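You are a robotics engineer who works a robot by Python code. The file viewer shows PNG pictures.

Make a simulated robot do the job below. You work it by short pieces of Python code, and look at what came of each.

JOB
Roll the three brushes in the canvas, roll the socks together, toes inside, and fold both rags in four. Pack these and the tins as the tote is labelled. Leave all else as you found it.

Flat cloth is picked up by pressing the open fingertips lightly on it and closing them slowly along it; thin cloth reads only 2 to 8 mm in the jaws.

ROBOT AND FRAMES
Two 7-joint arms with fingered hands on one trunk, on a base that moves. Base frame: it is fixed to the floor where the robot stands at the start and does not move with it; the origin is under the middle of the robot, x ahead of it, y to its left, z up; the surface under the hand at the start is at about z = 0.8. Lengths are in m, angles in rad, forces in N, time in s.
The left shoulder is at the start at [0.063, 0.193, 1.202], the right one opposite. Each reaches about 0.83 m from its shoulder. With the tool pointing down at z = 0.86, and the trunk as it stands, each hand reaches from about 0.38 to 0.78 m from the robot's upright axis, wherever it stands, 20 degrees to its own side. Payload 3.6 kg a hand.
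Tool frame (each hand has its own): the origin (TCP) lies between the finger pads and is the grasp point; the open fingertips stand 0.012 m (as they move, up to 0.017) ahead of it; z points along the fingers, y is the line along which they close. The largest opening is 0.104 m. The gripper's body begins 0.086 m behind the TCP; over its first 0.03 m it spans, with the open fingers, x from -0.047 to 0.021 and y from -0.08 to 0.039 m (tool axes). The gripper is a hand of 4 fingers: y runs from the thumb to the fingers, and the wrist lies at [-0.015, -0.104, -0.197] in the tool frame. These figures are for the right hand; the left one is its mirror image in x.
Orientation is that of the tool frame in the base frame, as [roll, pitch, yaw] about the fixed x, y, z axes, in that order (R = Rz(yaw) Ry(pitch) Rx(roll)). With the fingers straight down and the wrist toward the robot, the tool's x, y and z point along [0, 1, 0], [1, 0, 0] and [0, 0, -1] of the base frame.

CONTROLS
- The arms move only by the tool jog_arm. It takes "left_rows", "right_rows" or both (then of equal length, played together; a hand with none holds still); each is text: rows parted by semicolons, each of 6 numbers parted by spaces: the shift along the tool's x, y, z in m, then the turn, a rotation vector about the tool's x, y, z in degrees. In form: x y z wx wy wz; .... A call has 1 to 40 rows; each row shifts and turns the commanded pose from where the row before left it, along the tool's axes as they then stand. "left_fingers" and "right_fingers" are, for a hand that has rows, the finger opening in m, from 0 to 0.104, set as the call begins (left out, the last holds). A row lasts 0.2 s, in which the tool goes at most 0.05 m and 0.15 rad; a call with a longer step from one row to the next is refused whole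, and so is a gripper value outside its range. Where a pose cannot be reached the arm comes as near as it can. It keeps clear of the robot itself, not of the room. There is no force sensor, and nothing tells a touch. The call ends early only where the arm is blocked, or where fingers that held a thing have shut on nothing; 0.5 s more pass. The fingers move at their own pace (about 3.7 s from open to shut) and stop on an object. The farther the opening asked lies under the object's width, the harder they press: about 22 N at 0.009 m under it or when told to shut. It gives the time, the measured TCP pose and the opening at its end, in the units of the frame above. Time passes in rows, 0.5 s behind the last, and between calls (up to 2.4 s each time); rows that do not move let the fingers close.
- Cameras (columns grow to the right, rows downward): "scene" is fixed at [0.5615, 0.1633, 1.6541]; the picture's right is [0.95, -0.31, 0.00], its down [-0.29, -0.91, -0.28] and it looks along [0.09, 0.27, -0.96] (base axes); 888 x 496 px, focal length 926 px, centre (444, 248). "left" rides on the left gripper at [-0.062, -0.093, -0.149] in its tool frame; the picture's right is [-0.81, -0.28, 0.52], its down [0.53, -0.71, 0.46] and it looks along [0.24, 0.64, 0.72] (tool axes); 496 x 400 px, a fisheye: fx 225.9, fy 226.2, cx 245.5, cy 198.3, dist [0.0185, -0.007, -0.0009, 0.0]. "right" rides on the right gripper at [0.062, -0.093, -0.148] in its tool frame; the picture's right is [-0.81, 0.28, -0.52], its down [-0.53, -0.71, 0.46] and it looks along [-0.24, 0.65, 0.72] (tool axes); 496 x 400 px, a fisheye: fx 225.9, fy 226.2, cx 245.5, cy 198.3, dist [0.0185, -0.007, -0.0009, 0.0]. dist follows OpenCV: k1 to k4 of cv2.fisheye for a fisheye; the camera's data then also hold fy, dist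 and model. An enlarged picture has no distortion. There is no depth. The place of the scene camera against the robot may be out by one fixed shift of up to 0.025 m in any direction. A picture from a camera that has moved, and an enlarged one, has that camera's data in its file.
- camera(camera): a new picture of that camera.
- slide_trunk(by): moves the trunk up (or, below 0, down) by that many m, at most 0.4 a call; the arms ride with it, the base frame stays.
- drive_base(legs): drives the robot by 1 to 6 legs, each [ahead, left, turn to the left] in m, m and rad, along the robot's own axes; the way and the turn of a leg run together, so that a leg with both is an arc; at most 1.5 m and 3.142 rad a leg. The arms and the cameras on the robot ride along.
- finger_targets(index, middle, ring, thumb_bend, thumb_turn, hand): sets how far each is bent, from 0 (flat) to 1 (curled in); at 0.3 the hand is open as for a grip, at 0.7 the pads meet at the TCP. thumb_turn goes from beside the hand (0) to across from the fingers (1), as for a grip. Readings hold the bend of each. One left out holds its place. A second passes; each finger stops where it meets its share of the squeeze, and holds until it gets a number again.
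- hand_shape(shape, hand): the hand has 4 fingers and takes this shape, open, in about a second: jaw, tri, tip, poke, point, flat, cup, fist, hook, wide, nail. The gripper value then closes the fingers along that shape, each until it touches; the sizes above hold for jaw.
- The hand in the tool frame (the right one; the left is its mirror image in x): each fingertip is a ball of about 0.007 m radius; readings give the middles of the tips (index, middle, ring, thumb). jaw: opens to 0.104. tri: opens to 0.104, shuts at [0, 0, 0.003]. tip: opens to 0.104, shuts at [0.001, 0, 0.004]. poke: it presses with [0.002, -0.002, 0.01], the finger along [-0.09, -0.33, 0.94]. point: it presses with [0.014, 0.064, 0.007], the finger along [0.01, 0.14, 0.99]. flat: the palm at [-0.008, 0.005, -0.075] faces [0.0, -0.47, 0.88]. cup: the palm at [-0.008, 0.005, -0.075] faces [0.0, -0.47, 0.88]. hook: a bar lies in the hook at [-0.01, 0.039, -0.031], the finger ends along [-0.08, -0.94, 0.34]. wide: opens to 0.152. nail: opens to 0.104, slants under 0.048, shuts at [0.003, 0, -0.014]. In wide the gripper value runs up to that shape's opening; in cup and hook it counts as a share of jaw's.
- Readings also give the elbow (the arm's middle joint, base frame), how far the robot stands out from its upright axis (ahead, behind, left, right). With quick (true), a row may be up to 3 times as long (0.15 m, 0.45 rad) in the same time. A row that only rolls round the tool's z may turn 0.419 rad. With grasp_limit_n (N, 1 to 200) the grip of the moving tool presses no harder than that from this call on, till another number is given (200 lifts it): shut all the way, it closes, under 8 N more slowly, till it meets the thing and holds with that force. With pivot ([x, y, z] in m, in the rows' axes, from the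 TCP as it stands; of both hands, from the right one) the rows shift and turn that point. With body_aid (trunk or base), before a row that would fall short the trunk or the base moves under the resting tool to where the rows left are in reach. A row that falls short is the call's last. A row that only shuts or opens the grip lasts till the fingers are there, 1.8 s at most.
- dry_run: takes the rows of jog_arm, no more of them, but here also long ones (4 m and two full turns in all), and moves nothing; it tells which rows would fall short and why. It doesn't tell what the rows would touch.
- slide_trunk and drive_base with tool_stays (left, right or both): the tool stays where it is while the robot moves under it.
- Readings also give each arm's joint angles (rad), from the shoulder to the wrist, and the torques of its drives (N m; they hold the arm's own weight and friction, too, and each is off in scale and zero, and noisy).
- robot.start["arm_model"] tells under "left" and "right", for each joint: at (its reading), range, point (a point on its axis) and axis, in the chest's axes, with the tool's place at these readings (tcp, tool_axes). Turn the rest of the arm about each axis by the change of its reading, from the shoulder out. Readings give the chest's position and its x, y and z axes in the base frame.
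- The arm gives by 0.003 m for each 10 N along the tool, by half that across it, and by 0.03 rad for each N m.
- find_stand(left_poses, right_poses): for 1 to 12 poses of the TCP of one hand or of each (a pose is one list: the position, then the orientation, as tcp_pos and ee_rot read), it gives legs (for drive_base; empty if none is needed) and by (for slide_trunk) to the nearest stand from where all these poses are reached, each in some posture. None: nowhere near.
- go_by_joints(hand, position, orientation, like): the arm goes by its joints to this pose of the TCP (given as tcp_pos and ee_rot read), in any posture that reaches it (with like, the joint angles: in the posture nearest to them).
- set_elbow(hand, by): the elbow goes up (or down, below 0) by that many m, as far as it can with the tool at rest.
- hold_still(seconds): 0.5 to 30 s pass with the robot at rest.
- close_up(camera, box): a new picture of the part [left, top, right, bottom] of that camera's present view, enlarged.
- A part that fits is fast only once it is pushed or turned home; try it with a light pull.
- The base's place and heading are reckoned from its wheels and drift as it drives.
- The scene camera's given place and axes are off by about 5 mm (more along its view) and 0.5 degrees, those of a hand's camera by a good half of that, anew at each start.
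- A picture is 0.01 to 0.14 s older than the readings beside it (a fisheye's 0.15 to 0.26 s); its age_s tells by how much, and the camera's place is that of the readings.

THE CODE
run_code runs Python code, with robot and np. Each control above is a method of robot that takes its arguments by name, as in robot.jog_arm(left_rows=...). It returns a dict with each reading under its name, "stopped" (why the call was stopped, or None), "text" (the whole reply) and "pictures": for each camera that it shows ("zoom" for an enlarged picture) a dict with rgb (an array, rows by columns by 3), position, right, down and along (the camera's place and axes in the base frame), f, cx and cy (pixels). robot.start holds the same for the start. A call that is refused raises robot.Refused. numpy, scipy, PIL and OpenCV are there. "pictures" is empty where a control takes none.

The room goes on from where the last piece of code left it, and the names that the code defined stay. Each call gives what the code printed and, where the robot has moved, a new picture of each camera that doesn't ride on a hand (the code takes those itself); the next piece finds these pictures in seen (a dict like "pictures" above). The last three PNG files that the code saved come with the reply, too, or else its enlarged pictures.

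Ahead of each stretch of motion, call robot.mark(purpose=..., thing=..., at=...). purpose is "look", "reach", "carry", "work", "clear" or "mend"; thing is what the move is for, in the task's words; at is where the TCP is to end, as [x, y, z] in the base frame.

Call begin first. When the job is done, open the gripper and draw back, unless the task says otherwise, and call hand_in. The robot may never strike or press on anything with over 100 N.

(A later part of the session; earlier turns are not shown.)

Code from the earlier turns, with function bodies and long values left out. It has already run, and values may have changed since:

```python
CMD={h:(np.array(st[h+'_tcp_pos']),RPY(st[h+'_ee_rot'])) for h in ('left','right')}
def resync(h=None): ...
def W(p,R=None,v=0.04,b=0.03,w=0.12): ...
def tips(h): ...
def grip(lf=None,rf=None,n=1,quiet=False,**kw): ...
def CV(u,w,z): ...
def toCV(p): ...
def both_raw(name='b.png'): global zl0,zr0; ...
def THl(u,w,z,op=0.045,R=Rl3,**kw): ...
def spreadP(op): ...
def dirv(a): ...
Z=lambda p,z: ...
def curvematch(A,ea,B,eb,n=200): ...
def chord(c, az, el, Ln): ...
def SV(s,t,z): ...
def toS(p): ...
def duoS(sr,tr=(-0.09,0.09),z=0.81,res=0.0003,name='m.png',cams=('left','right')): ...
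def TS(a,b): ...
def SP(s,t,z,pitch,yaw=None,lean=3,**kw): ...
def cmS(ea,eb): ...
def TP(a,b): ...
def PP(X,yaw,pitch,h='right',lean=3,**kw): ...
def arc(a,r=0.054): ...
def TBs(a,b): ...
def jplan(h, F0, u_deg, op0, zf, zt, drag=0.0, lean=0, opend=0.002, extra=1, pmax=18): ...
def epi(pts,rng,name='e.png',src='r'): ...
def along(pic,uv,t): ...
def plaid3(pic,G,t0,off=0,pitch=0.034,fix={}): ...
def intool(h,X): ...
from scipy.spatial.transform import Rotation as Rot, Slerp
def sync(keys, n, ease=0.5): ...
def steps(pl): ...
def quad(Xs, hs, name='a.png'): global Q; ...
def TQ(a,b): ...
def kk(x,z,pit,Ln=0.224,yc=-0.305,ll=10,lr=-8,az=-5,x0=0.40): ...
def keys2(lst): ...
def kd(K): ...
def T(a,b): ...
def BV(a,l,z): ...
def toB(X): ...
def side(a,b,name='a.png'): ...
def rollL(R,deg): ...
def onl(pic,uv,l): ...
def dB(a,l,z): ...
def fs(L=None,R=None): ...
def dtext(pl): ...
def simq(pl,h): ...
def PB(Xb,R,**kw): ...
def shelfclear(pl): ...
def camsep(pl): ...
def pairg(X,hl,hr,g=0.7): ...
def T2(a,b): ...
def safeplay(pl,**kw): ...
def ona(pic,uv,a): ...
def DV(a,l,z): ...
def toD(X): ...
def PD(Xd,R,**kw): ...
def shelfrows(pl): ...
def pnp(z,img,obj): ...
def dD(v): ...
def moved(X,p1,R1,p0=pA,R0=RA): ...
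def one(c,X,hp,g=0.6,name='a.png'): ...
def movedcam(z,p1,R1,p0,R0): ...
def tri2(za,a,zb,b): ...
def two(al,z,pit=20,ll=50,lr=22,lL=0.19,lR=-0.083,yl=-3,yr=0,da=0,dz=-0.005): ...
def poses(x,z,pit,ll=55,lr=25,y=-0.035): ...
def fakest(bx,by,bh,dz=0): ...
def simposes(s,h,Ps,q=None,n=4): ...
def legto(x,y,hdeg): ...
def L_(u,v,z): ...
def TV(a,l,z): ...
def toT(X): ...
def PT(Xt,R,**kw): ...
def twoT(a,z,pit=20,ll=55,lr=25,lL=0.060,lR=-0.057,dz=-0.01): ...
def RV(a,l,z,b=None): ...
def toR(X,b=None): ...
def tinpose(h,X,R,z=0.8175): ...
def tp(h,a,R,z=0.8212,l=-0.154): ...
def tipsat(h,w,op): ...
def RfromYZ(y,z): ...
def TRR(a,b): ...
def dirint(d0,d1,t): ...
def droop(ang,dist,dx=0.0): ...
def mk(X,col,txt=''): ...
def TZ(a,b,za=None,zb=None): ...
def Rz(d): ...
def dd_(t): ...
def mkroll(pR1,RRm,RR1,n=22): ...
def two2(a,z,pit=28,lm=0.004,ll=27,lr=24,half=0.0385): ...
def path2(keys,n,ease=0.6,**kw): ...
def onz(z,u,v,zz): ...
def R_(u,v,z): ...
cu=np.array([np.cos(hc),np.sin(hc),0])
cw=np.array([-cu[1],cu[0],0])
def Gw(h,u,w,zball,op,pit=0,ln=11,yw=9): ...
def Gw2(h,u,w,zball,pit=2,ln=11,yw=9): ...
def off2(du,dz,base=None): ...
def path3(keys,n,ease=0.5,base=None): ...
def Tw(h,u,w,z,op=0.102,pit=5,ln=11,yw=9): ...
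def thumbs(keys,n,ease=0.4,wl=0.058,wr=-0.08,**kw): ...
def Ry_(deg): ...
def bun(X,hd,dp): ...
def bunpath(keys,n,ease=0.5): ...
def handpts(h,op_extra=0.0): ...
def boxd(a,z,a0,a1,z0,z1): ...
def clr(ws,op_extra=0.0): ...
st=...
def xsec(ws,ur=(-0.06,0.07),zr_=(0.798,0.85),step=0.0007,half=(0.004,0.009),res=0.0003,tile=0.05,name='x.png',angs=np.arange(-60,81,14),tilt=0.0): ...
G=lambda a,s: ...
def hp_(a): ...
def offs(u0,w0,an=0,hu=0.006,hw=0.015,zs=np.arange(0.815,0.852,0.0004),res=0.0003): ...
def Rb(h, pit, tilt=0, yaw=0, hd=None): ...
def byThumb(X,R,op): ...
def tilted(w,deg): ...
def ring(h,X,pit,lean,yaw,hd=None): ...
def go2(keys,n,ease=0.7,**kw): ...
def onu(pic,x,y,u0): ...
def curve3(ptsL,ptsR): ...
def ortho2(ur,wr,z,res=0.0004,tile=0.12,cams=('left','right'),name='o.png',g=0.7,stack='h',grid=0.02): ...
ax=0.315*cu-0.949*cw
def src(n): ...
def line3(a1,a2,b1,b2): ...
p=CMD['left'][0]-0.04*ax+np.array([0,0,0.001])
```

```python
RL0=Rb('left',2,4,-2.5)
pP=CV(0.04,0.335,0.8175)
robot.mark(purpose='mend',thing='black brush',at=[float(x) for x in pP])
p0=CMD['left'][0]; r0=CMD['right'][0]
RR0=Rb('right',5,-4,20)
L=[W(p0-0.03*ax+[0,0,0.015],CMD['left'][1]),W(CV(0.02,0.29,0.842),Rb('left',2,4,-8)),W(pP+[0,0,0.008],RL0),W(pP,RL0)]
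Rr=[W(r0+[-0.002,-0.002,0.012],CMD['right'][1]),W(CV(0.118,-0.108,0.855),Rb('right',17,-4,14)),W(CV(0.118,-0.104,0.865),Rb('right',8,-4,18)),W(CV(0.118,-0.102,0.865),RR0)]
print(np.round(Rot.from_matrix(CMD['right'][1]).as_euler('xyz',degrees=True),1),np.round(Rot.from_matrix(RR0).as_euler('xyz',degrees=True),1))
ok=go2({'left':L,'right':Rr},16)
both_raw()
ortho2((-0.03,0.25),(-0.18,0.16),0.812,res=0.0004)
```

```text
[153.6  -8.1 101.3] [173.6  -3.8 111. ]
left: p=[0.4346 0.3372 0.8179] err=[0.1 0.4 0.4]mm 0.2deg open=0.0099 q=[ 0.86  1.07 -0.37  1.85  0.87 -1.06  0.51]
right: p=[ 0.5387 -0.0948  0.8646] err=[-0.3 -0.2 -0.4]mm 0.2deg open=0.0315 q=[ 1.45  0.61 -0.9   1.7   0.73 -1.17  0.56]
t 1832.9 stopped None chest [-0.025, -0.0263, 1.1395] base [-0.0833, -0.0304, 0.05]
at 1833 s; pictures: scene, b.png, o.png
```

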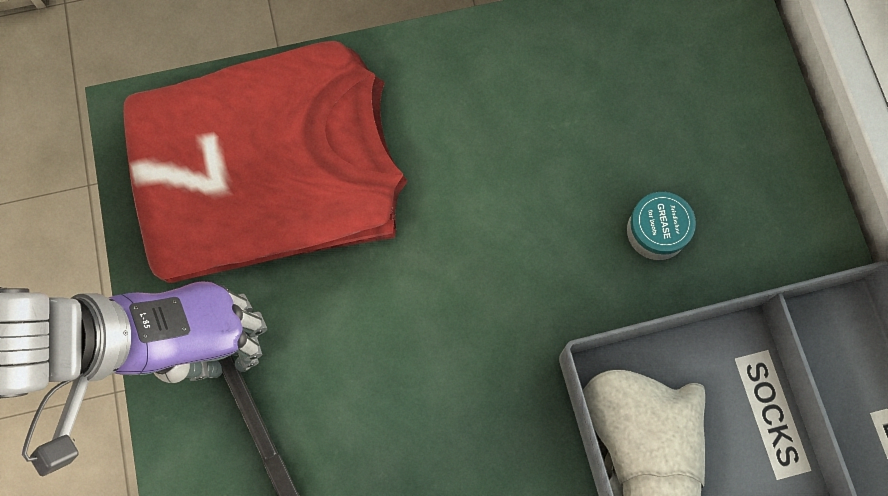

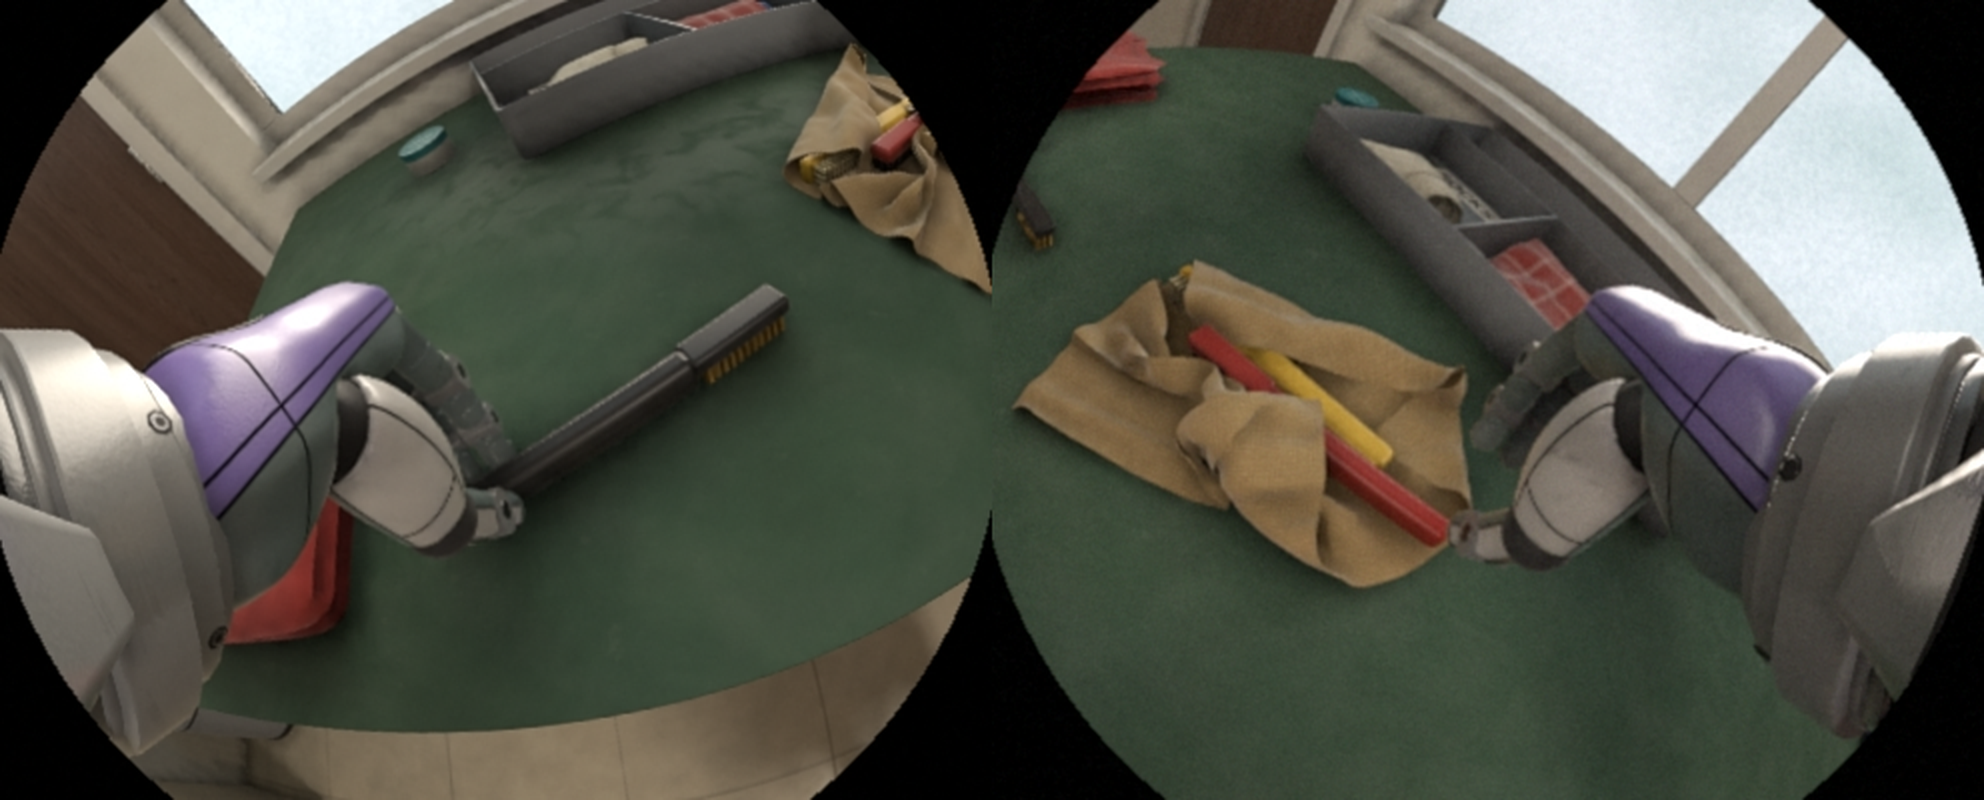

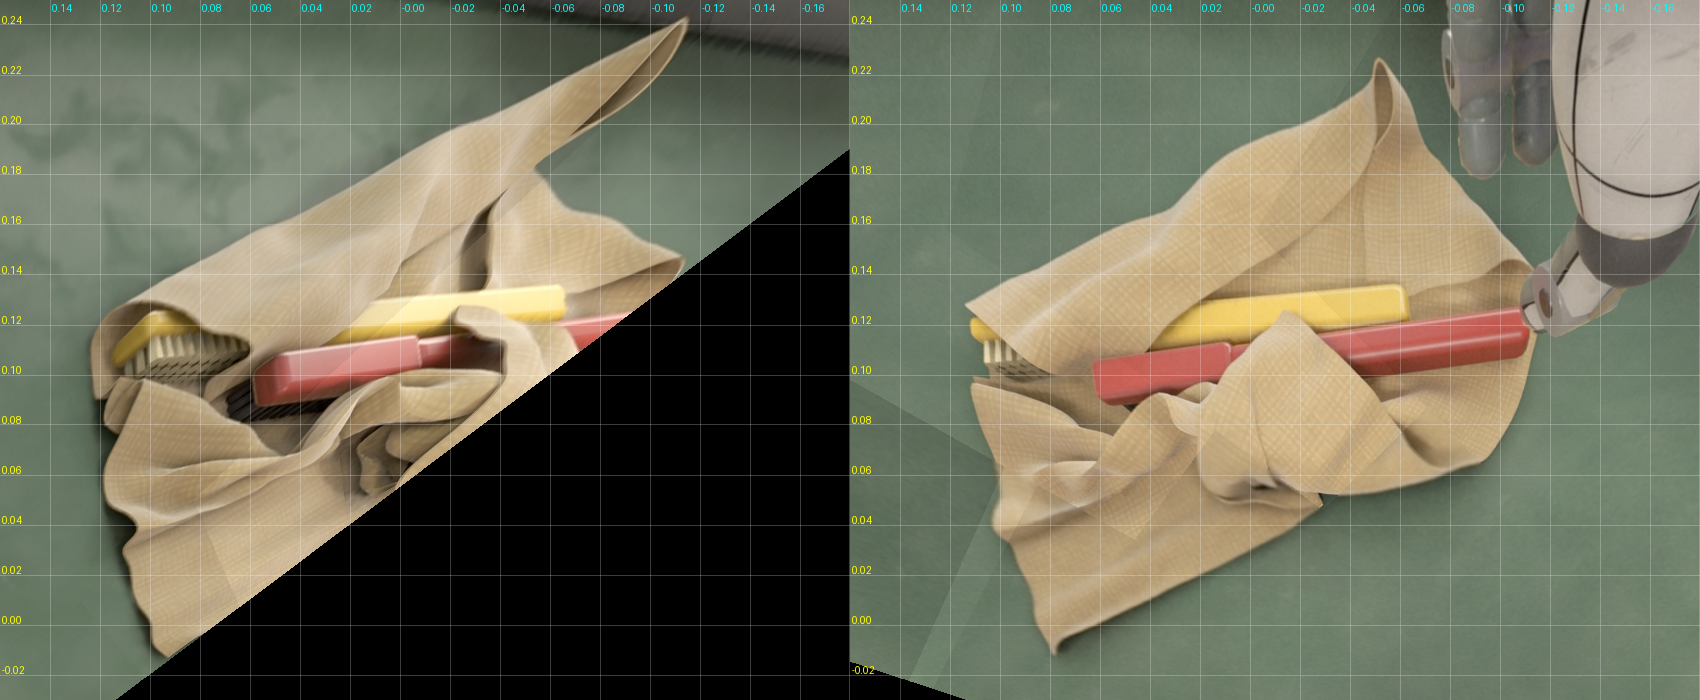

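```python
robot.mark(purpose='clear',thing='black brush',at=[float(x) for x in CV(0.08,0.20,0.875)])
try: grip(lf=0.032,n=1,quiet=True)
except RuntimeError as e: print(e)
RRr=Rb('right',3,-4,8.5)
pr=CV(0.1155,-0.092,0.8185)
robot.mark(purpose='mend',thing='red brush',at=[float(x) for x in pr])
p0=CMD['left'][0]
L=[W(p0+[0,0,0.025],RL0),W(CV(0.06,0.26,0.868),Rb('left',3,4,0)),W(CV(0.09,0.17,0.875),Rb('left',3,4,3))]
Rr=[W(CV(0.117,-0.097,0.852),Rb('right',4,-4,13)),W(pr+[0,0,0.018],RRr),W(pr+[0,0,0.008],RRr)]
ok=go2({'left':L,'right':Rr},11,rf=0.03)
print(np.round([toCV(t) for t in tips('right')],4))
pairg(CV(0.115,-0.07,0.812),45,80,0.6)
```

```text
left: p=[0.4948 0.1747 0.875 ] err=[ 0.3 -0.5  0. ]mm 0.1deg open=0.0302 q=[ 1.26  0.67 -0.6   1.86  0.64 -1.41  0.62]
right: p=[ 0.5361 -0.0849  0.8261] err=[ 0.2 -0.1 -0.4]mm 0.3deg open=0.0315 q=[ 1.42  0.53 -0.94  1.67  0.55 -1.25  0.8 ]
t 1836.9 stopped None chest [-0.0248, -0.0265, 1.1388] base [-0.0833, -0.0304, 0.05]
[[ 0.1374 -0.0836  0.8237]
 [ 0.1391 -0.101   0.8232]
 [ 0.1413 -0.117   0.8258]
 [ 0.0933 -0.0945  0.8218]]
right pic starts at col 992 (992, 992, 3) (992, 992, 3)
at 1837 s; pictures: scene, a.png
```

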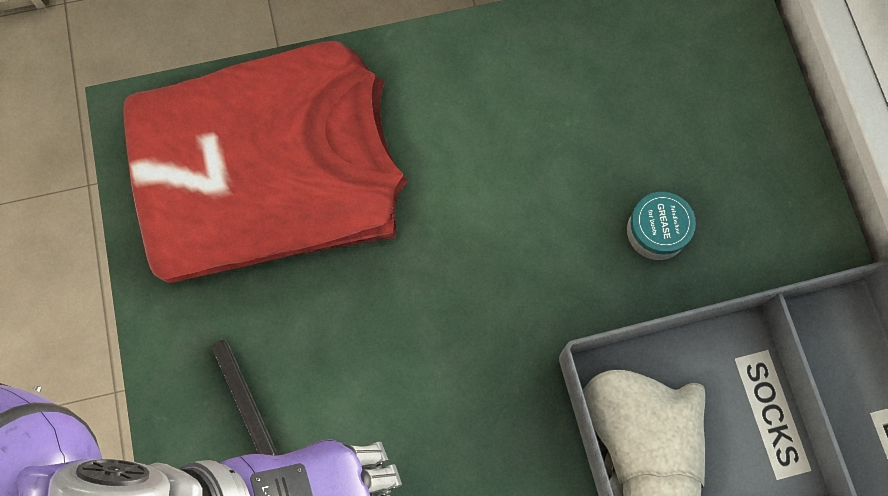

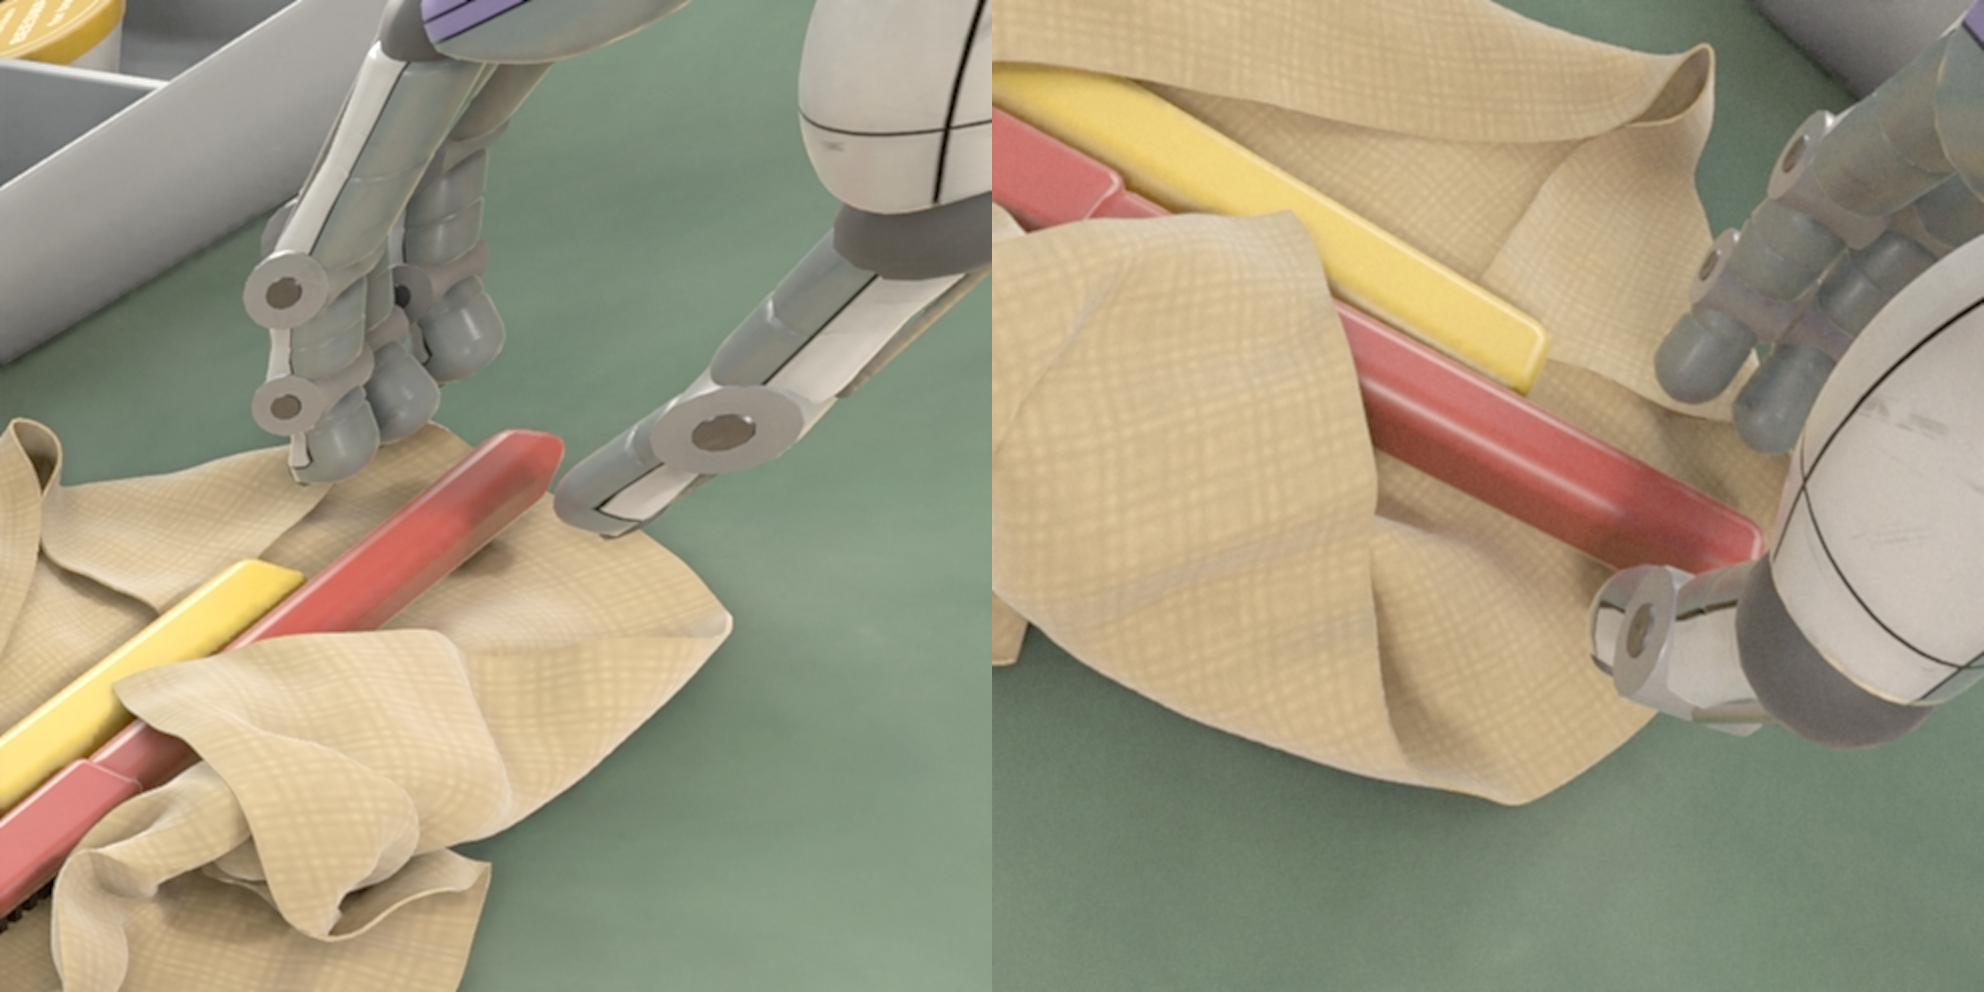

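```python
def TC(a,b):
    X,e=TBs(a,b); print(np.round(toCV(X),4),e); return toCV(X)
print('red end top near'); TC((560,440),(1760,532))
print('yellow end top far/near'); TC((245,562),(1540,322)); TC((303,578),(1528,388))
print('red junction'); TC((88,762),(1118,178))
print('near-right corner'); TC((113,686),(1292,212))
print('far hem peak'); TC((15,420),(1705,46))
print('bottom edge', line3((330,622),(545,500),(1375,445),(1610,565)))
print('top edge', line3((305,580),(500,432),(1530,392),(1755,520)))
```

```text
red end top near
[ 0.1097 -0.1036  0.8304] [0.0031 0.0031]
yellow end top far/near
[ 0.1295 -0.0592  0.8219] [0.0003 0.0003]
[ 0.1196 -0.0635  0.8186] [0.0003 0.0003]
red junction
[0.1056 0.0024 0.8248] [0.0002 0.0002]
near-right corner
[ 0.1203 -0.018   0.8218] [0.0001 0.0001]
far hem peak
[ 0.1922 -0.0563  0.8415] [0.0007 0.0007]
bottom edge (array([[ 0.1637, -0.142 ,  0.7214],
       [ 0.1061, -0.1046,  0.8139]]), np.float64(9.789389430116085))
top edge (array([[ 0.1145, -0.0574,  0.8248],
       [ 0.1201, -0.1078,  0.8235]]), np.float64(6.0312747595399765))
at 1837 s; pictures: none, as the robot has not moved
```

```python
pr=CV(0.1145,-0.088,0.822)
robot.mark(purpose='mend',thing='red brush',at=[float(x) for x in pr])
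go2({'right':[W(pr,RRr)]},2)
grip(rf=0.0,n=2,grasp_limit_n=12,quiet=True)
print(st['right_opening'],st['right_fingertips'])
if st['right_opening']>0.007:
    axr=np.array([np.sin(np.radians(9.5)),-np.cos(np.radians(9.5)),0])
    p=pr+0.06*axr+[0,0,0.012]
    robot.mark(purpose='mend',thing='red brush',at=[float(x) for x in p])
    go2({'right':[W(pr+0.015*axr+[0,0,0.008],RRr),W(p,RRr)]},9)
pairg(CV(0.10,-0.03,0.812),70,90,0.6)
```

```text
left: p=[0.4945 0.1749 0.875 ] err=[ 0.  -0.3  0. ]mm 0.1deg open=0.0302 q=[ 1.26  0.67 -0.6   1.86  0.64 -1.41  0.62]
right: p=[ 0.5353 -0.0803  0.8217] err=[ 0.6  0.5 -0.3]mm 0.3deg open=0.0315 q=[ 1.41  0.52 -0.95  1.66  0.54 -1.24  0.81]
t 1837.6 stopped None chest [-0.0249, -0.0263, 1.1388] base [-0.0833, -0.0304, 0.05]
0.0078 [[0.0065, 0.0086, 0.0043], [-0.0111, 0.0088, 0.0043], [-0.0275, 0.0043, 0.0003], [0.0007, -0.0148, 0.0031]]
left: p=[0.4945 0.1749 0.8749] err=[ 0.  -0.3 -0.1]mm 0.1deg open=0.0302 q=[ 1.26  0.67 -0.6   1.86  0.64 -1.41  0.62]
right: p=[ 0.5442 -0.1401  0.8338] err=[-0.4 -0.1 -0.2]mm 0.3deg open=0.0073 q=[ 1.4   0.65 -0.88  1.67  0.65 -1.2   0.7 ]
t 1841.8 stopped None chest [-0.0249, -0.0264, 1.1388] base [-0.0833, -0.0304, 0.05]
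right pic starts at col 992 (992, 992, 3) (992, 992, 3)
at 1842 s; pictures: scene, a.png
```

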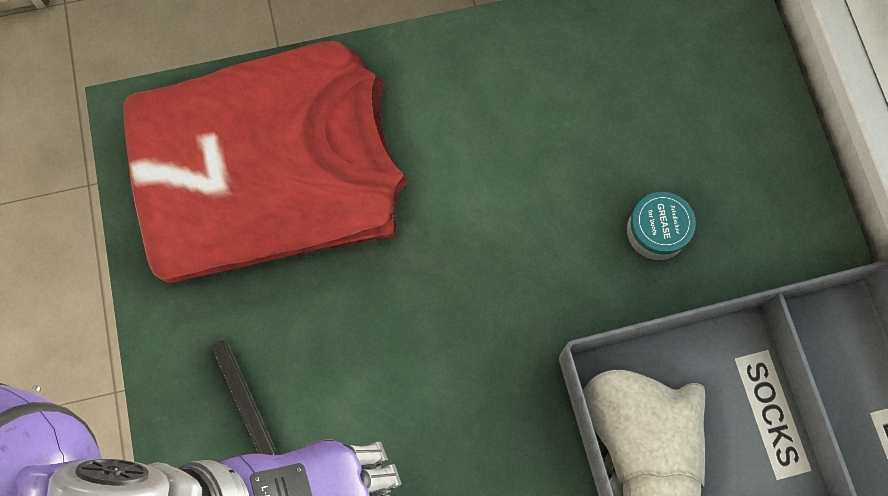

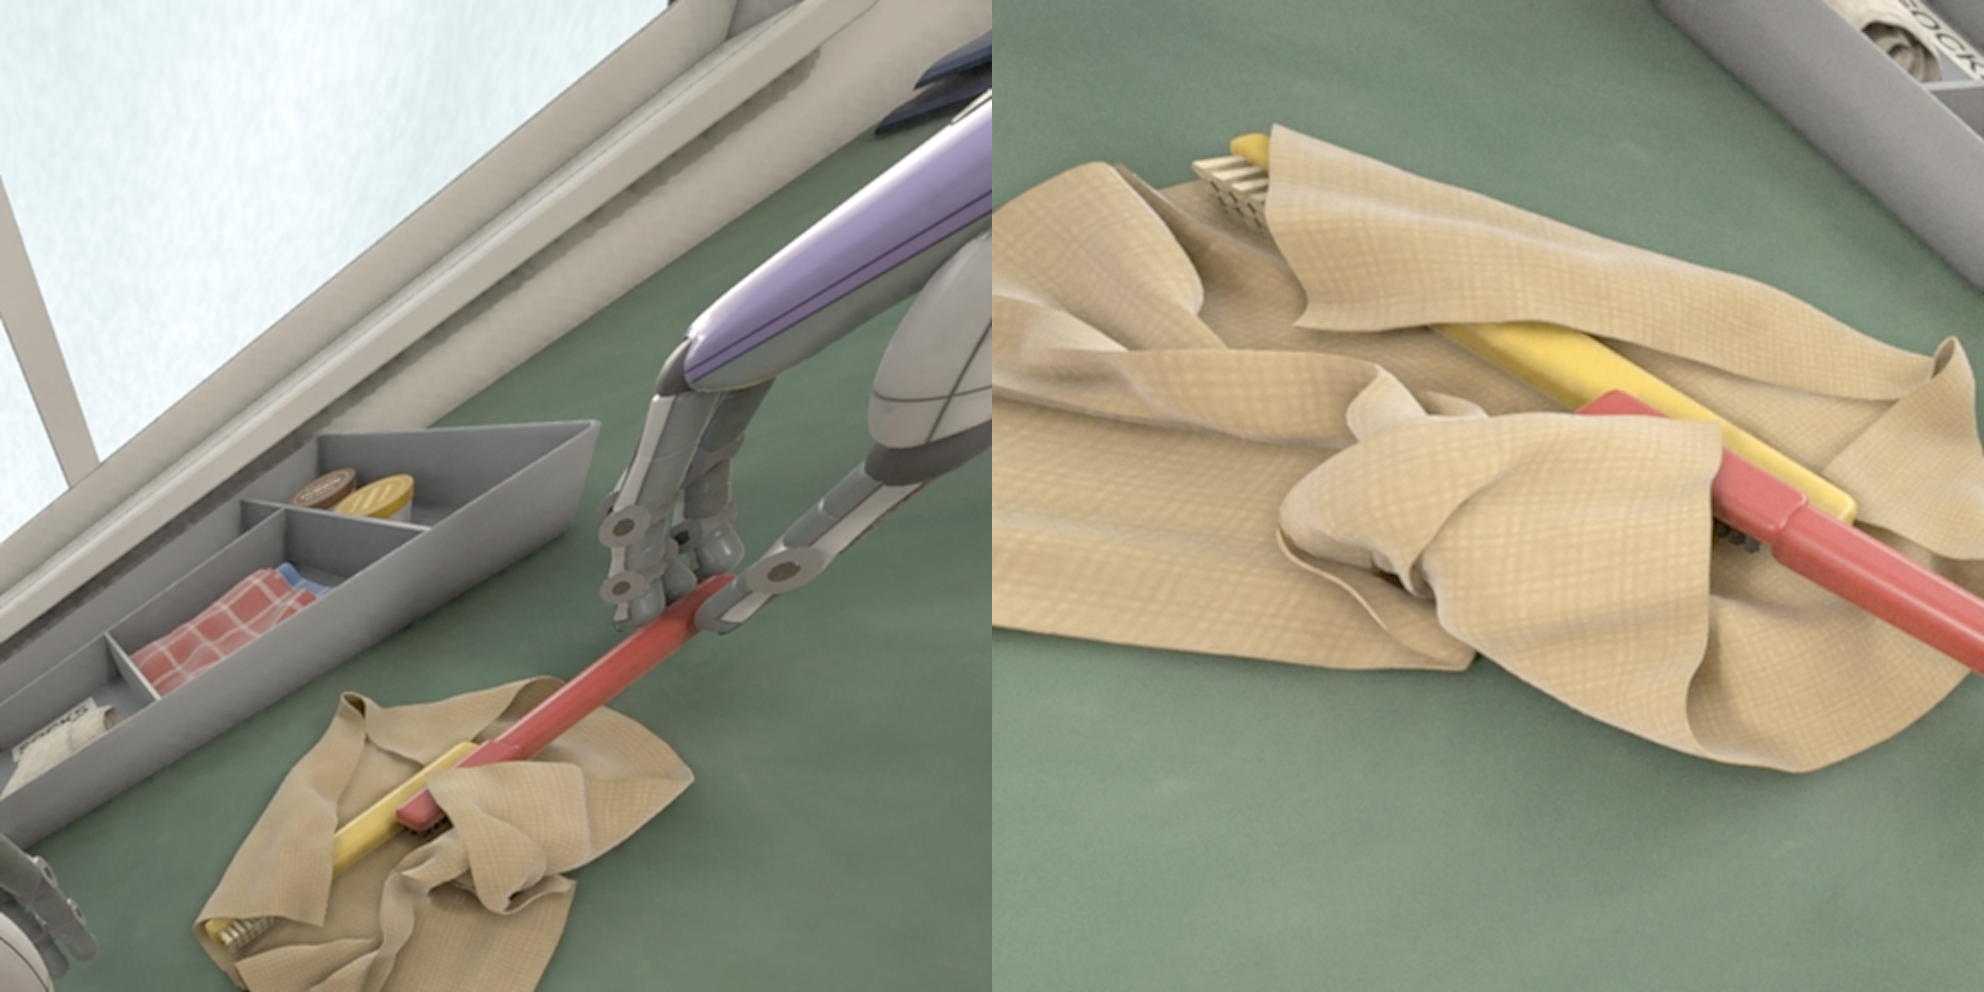

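```python
RR1=Rb('right',3,-4,2.5)
pR=CV(0.075,-0.335,0.8168)
robot.mark(purpose='mend',thing='red brush',at=[float(x) for x in pR])
r0=CMD['right'][0]
Rr=[W(r0+0.05*axr+[0,0,0.005],RRr),W(r0+0.115*axr+[-0.012,0,0.010],RRr),W(pR+[0.006,0.012,0.014],RR1),W(pR,RR1)]
RLy=Rb('left',3,4,-7)
L=[W(CV(0.095,0.15,0.876),Rb('left',3,4,1)),W(CV(0.105,0.09,0.876),Rb('left',3,4,-3)),W(CV(0.117,0.03,0.868),RLy),W(CV(0.121,0.012,0.855),RLy)]
ok=go2({'left':L,'right':Rr},17)
pairg(CV(0.11,0.0,0.812),90,55,0.6)
ortho2((-0.03,0.25),(-0.18,0.16),0.815,res=0.0004)
```

```text
left: p=[0.5348 0.0197 0.8549] err=[-0.2  0.3 -0.1]mm 0.3deg open=0.0302 q=[ 1.41  0.21 -0.84  1.57  0.28 -1.54  0.92]
right: p=[ 0.5107 -0.3293  0.8201] err=[0.4 0.5 3.3]mm 0.1deg open=0.0092 q=[ 1.21  1.1  -0.76  1.71  0.92 -0.93  0.56]
t 1845.7 stopped None chest [-0.0254, -0.026, 1.1395] base [-0.0833, -0.0304, 0.05]
right pic starts at col 992 (992, 992, 3) (992, 992, 3)
at 1846 s; pictures: scene, a.png, o.png
```

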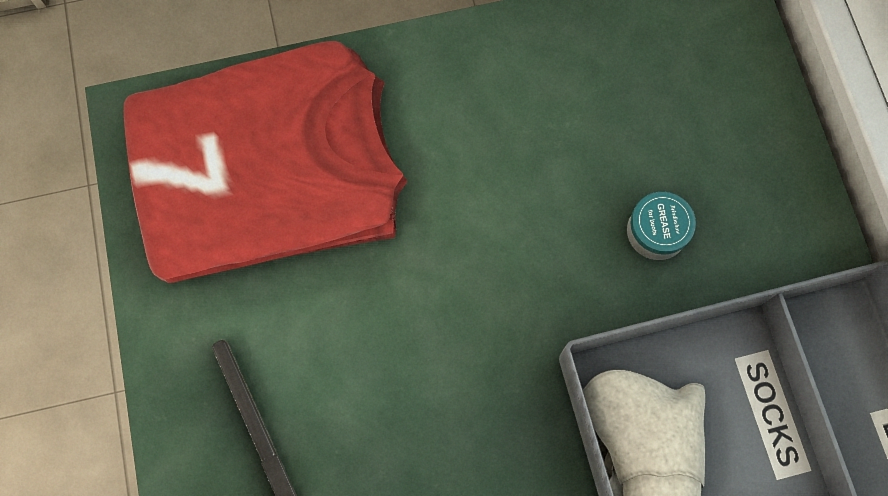

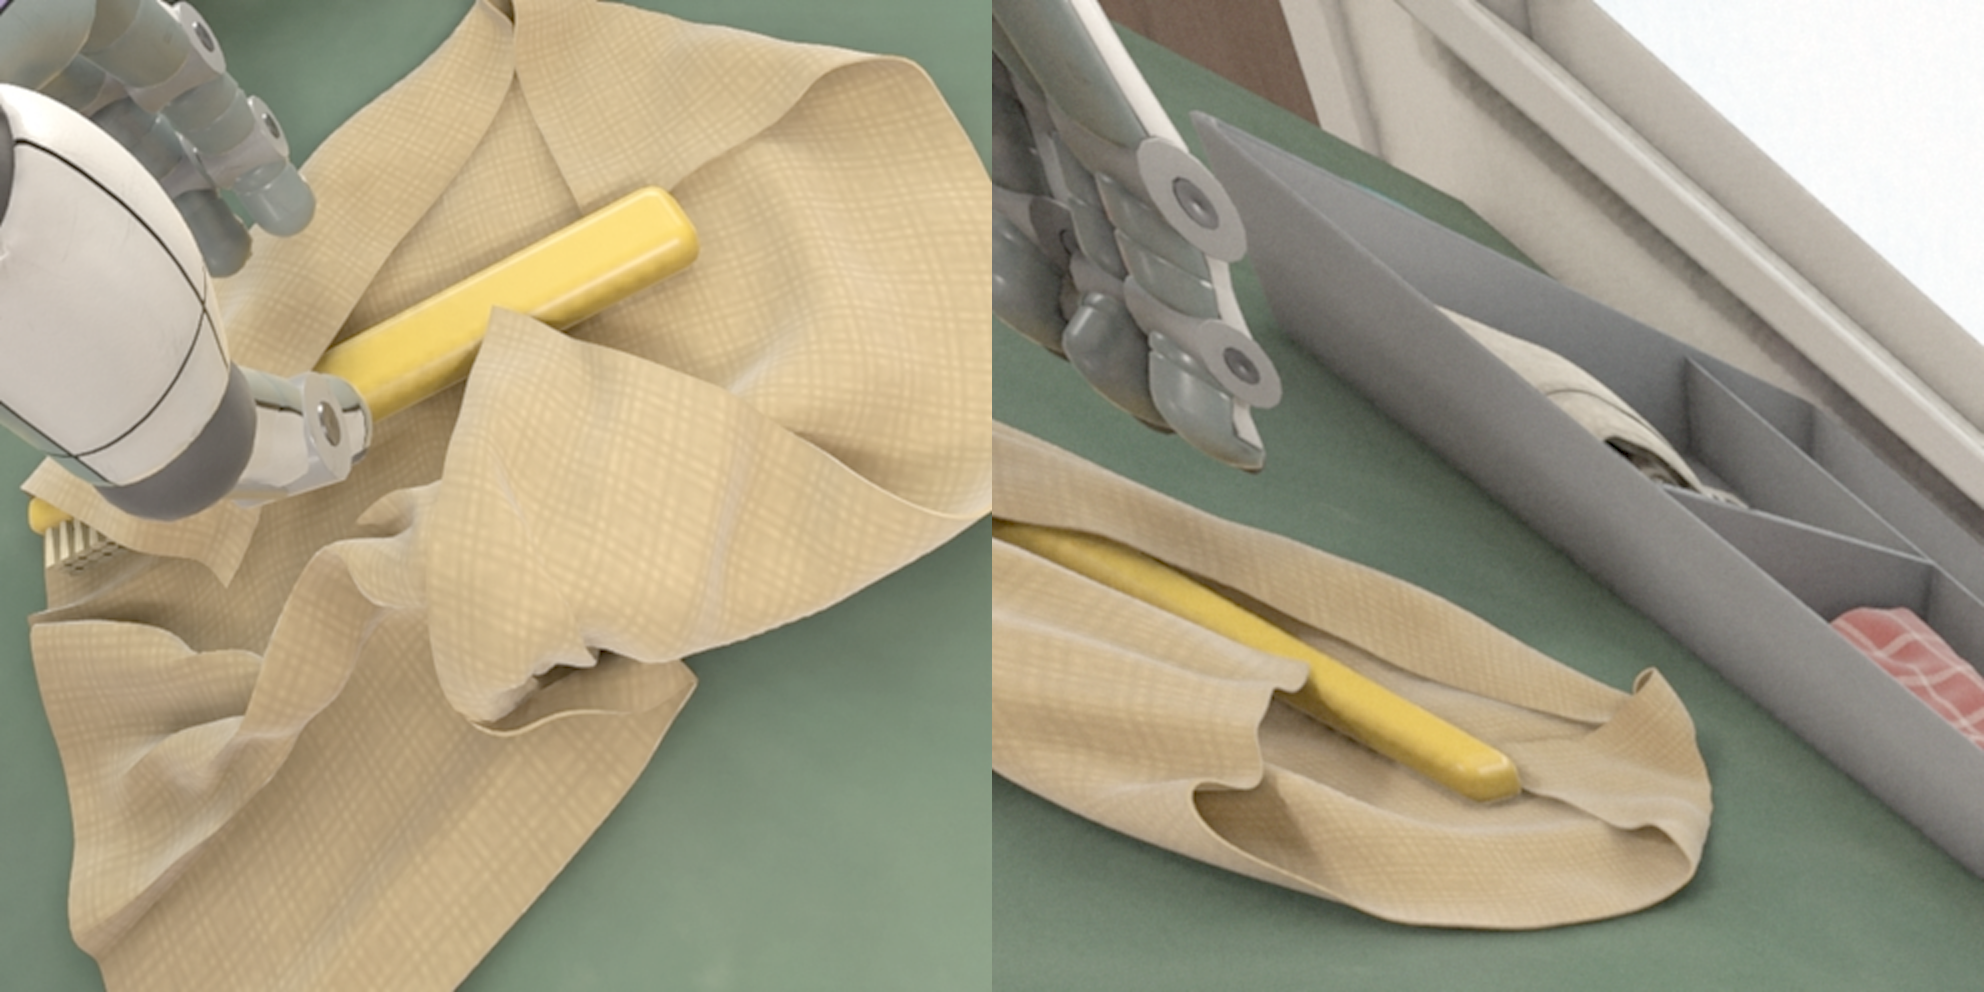

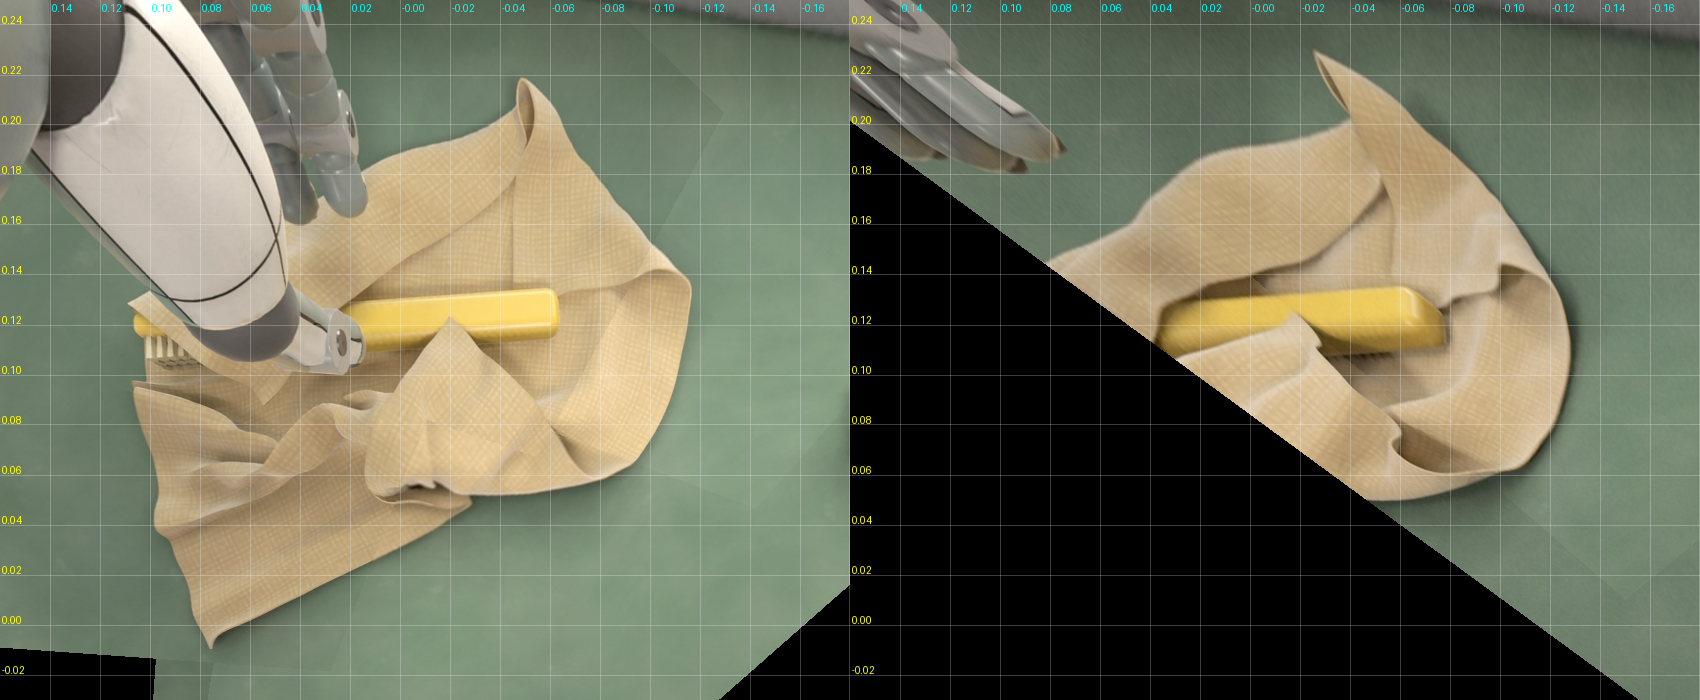

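```python
robot.mark(purpose='clear',thing='red brush',at=[float(x) for x in CV(0.07,-0.30,0.87)])
CMD['right']=(CMD['right'][0]+np.array([0,0,0.003]),CMD['right'][1])
try: grip(rf=0.03,n=1,quiet=True)
except RuntimeError as e: print(e)
resync('right')
RLy=Rb('left',3,4,-6.5)
py=CV(0.1235,-0.045,0.8185)
robot.mark(purpose='mend',thing='yellow brush',at=[float(x) for x in py])
r0=CMD['right'][0]
L=[W(CV(0.123,-0.035,0.848),RLy),W(py+[0,0,0.012],RLy),W(py,RLy)]
Rr=[W(r0+[0,0,0.02],RR1),W(r0+[-0.004,0.01,0.045],Rb('right',4,-4,5)),W(CV(0.06,-0.30,0.875),Rb('right',5,-4,8))]
pl=sync({'left':L,'right':Rr},10,0.7); print(camsep(pl))
ok=go2({'left':L,'right':Rr},10,lf=0.035)
print(np.round([toCV(t) for t in tips('left')],4))
pairg(CV(0.12,-0.04,0.812),70,45,0.6)
```

```text
0.1807816995089833
left: p=[ 0.5405 -0.0373  0.8183] err=[-0.5  0.1 -0.2]mm 0.3deg open=0.034 q=[ 1.41  0.08 -0.92  1.4   0.2  -1.45  0.99]
right: p=[ 0.4928 -0.2957  0.875 ] err=[-0.4  0.1  0. ]mm 0.2deg open=0.0302 q=[ 1.25  1.15 -0.72  1.89  0.96 -1.02  0.57]
t 1849.6 stopped None chest [-0.0248, -0.0262, 1.1387] base [-0.0833, -0.0304, 0.05]
[[ 0.1476 -0.0497  0.8158]
 [ 0.1472 -0.0317  0.8149]
 [ 0.146  -0.0154  0.8178]
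 [ 0.0977 -0.0459  0.8143]]
right pic starts at col 992 (992, 992, 3) (992, 992, 3)
at 1850 s; pictures: scene, a.png
```

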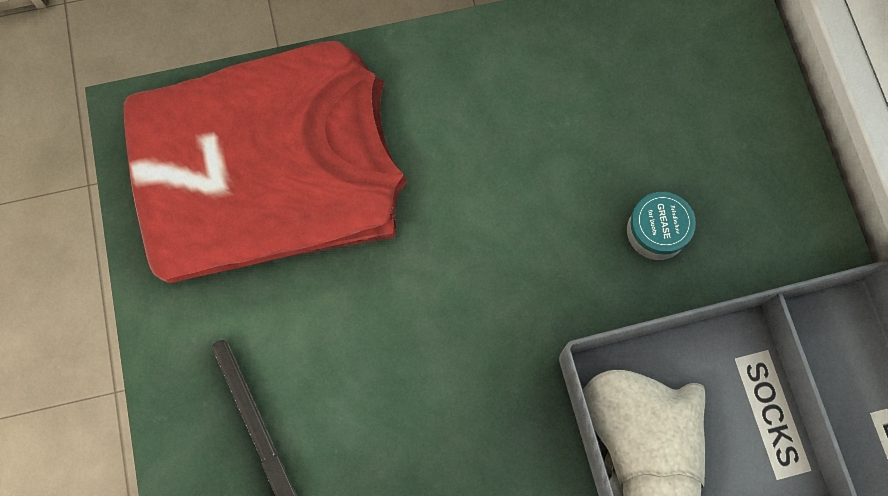

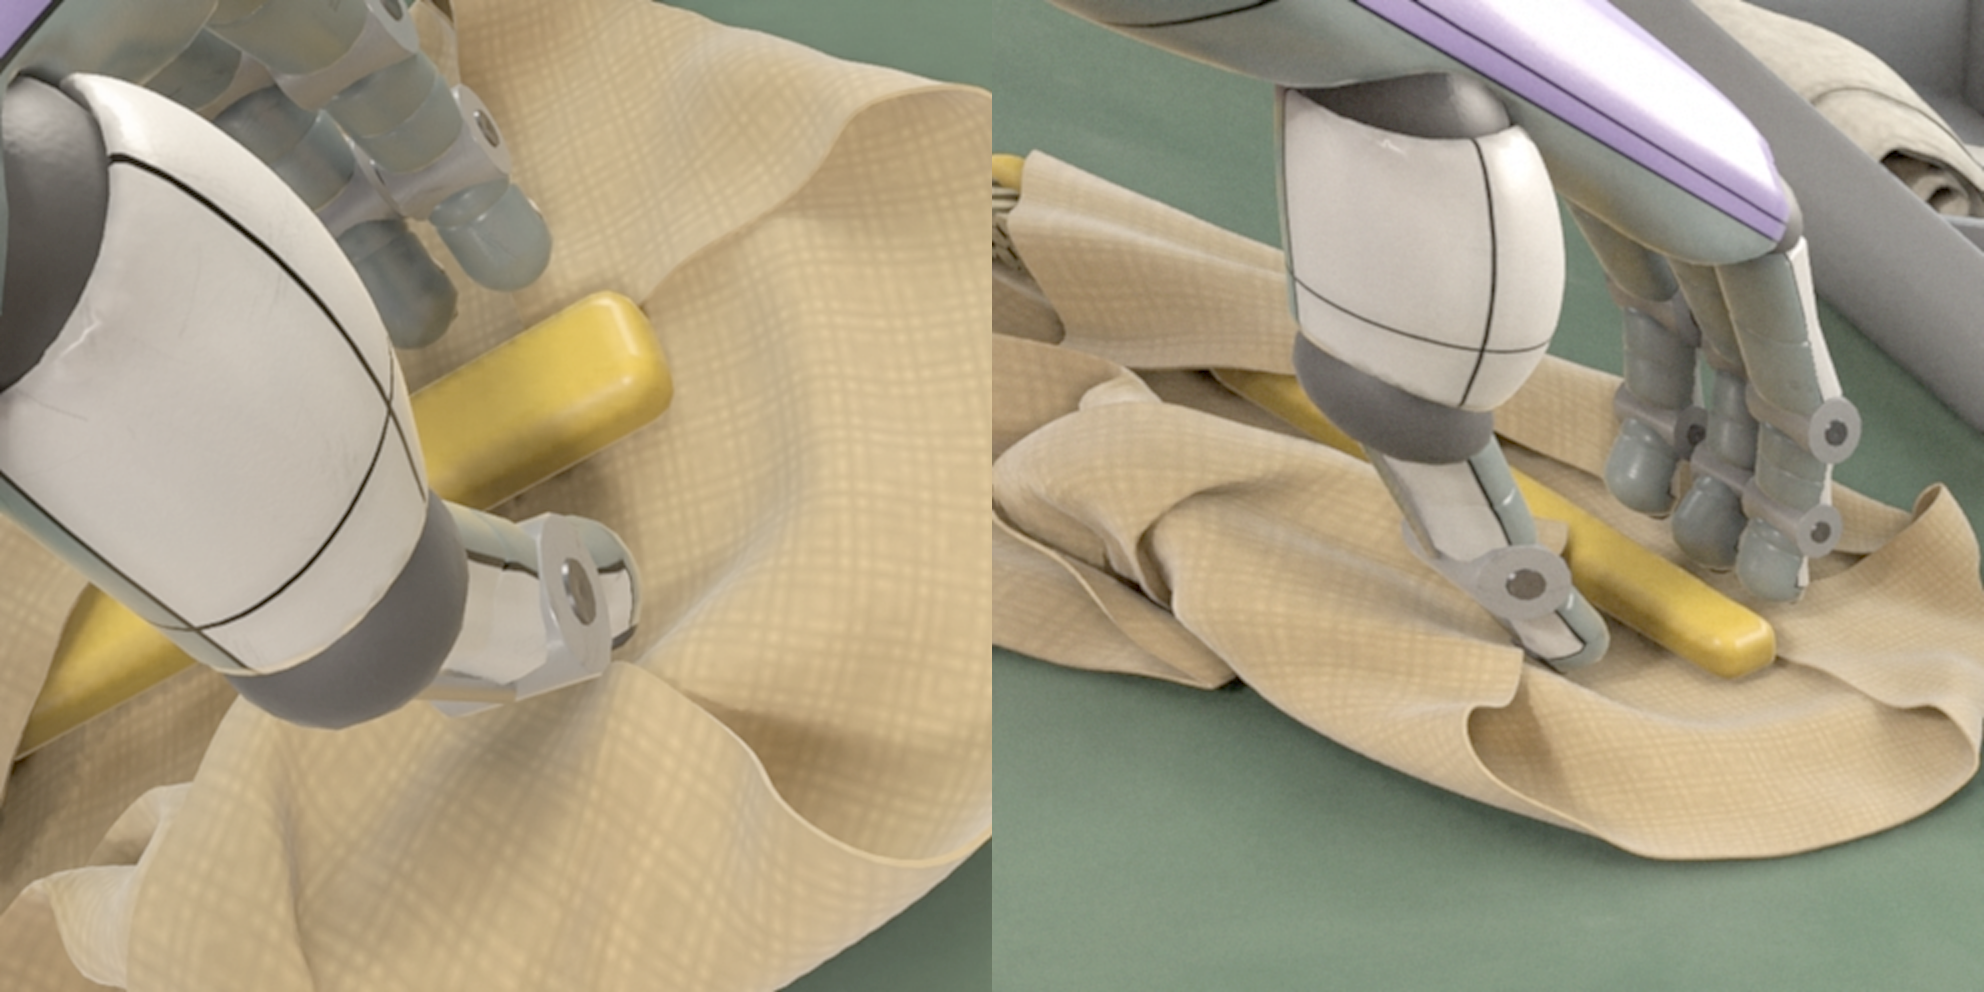

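```python
TC((610,297),(1755,612)); TC((668,408),(1740,678))
robot.mark(purpose='mend',thing='yellow brush',at=[float(x) for x in py])
grip(lf=0.0,n=2,grasp_limit_n=12,quiet=True)
print(st['left_opening'],st['left_fingertips'])
if st['left_opening']>0.009:
    p=py-0.05*cw+0.006*cu+[0,0,0.02]
    pl=sync({'left':[W(py+[0,0,0.01]-0.008*cw,RLy),W(p,RLy)]},9); print(camsep(pl))
    robot.mark(purpose='mend',thing='yellow brush',at=[float(x) for x in p])
    go2({'left':[W(py+[0,0,0.01]-0.008*cw,RLy),W(p,RLy)]},9)
pairg(CV(0.11,0.0,0.815),90,70,0.6)
```

```text
[ 0.1264 -0.0645  0.8246] [0.0002 0.0002]
[ 0.1211 -0.0627  0.8054] [0.0016 0.0016]
0.0097 [[-0.0049, 0.0124, 0.0044], [0.0116, 0.0114, 0.0044], [0.0279, 0.009, 0.0009], [-0.0022, -0.0158, 0.0034]]
0.13823873674010695
left: p=[ 0.5502 -0.0867  0.8375] err=[ 0.1  0.2 -1. ]mm 0.4deg open=0.0092 q=[ 1.53 -0.04 -1.    1.24  0.23 -1.44  1.05]
right: p=[ 0.4928 -0.2957  0.875 ] err=[-0.4  0.1  0. ]mm 0.2deg open=0.0302 q=[ 1.24  1.15 -0.72  1.89  0.96 -1.01  0.57]
t 1853.9 stopped None chest [-0.025, -0.0261, 1.1395] base [-0.0833, -0.0304, 0.05]
right pic starts at col 992 (992, 992, 3) (992, 992, 3)
at 1854 s; pictures: scene, a.png
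```

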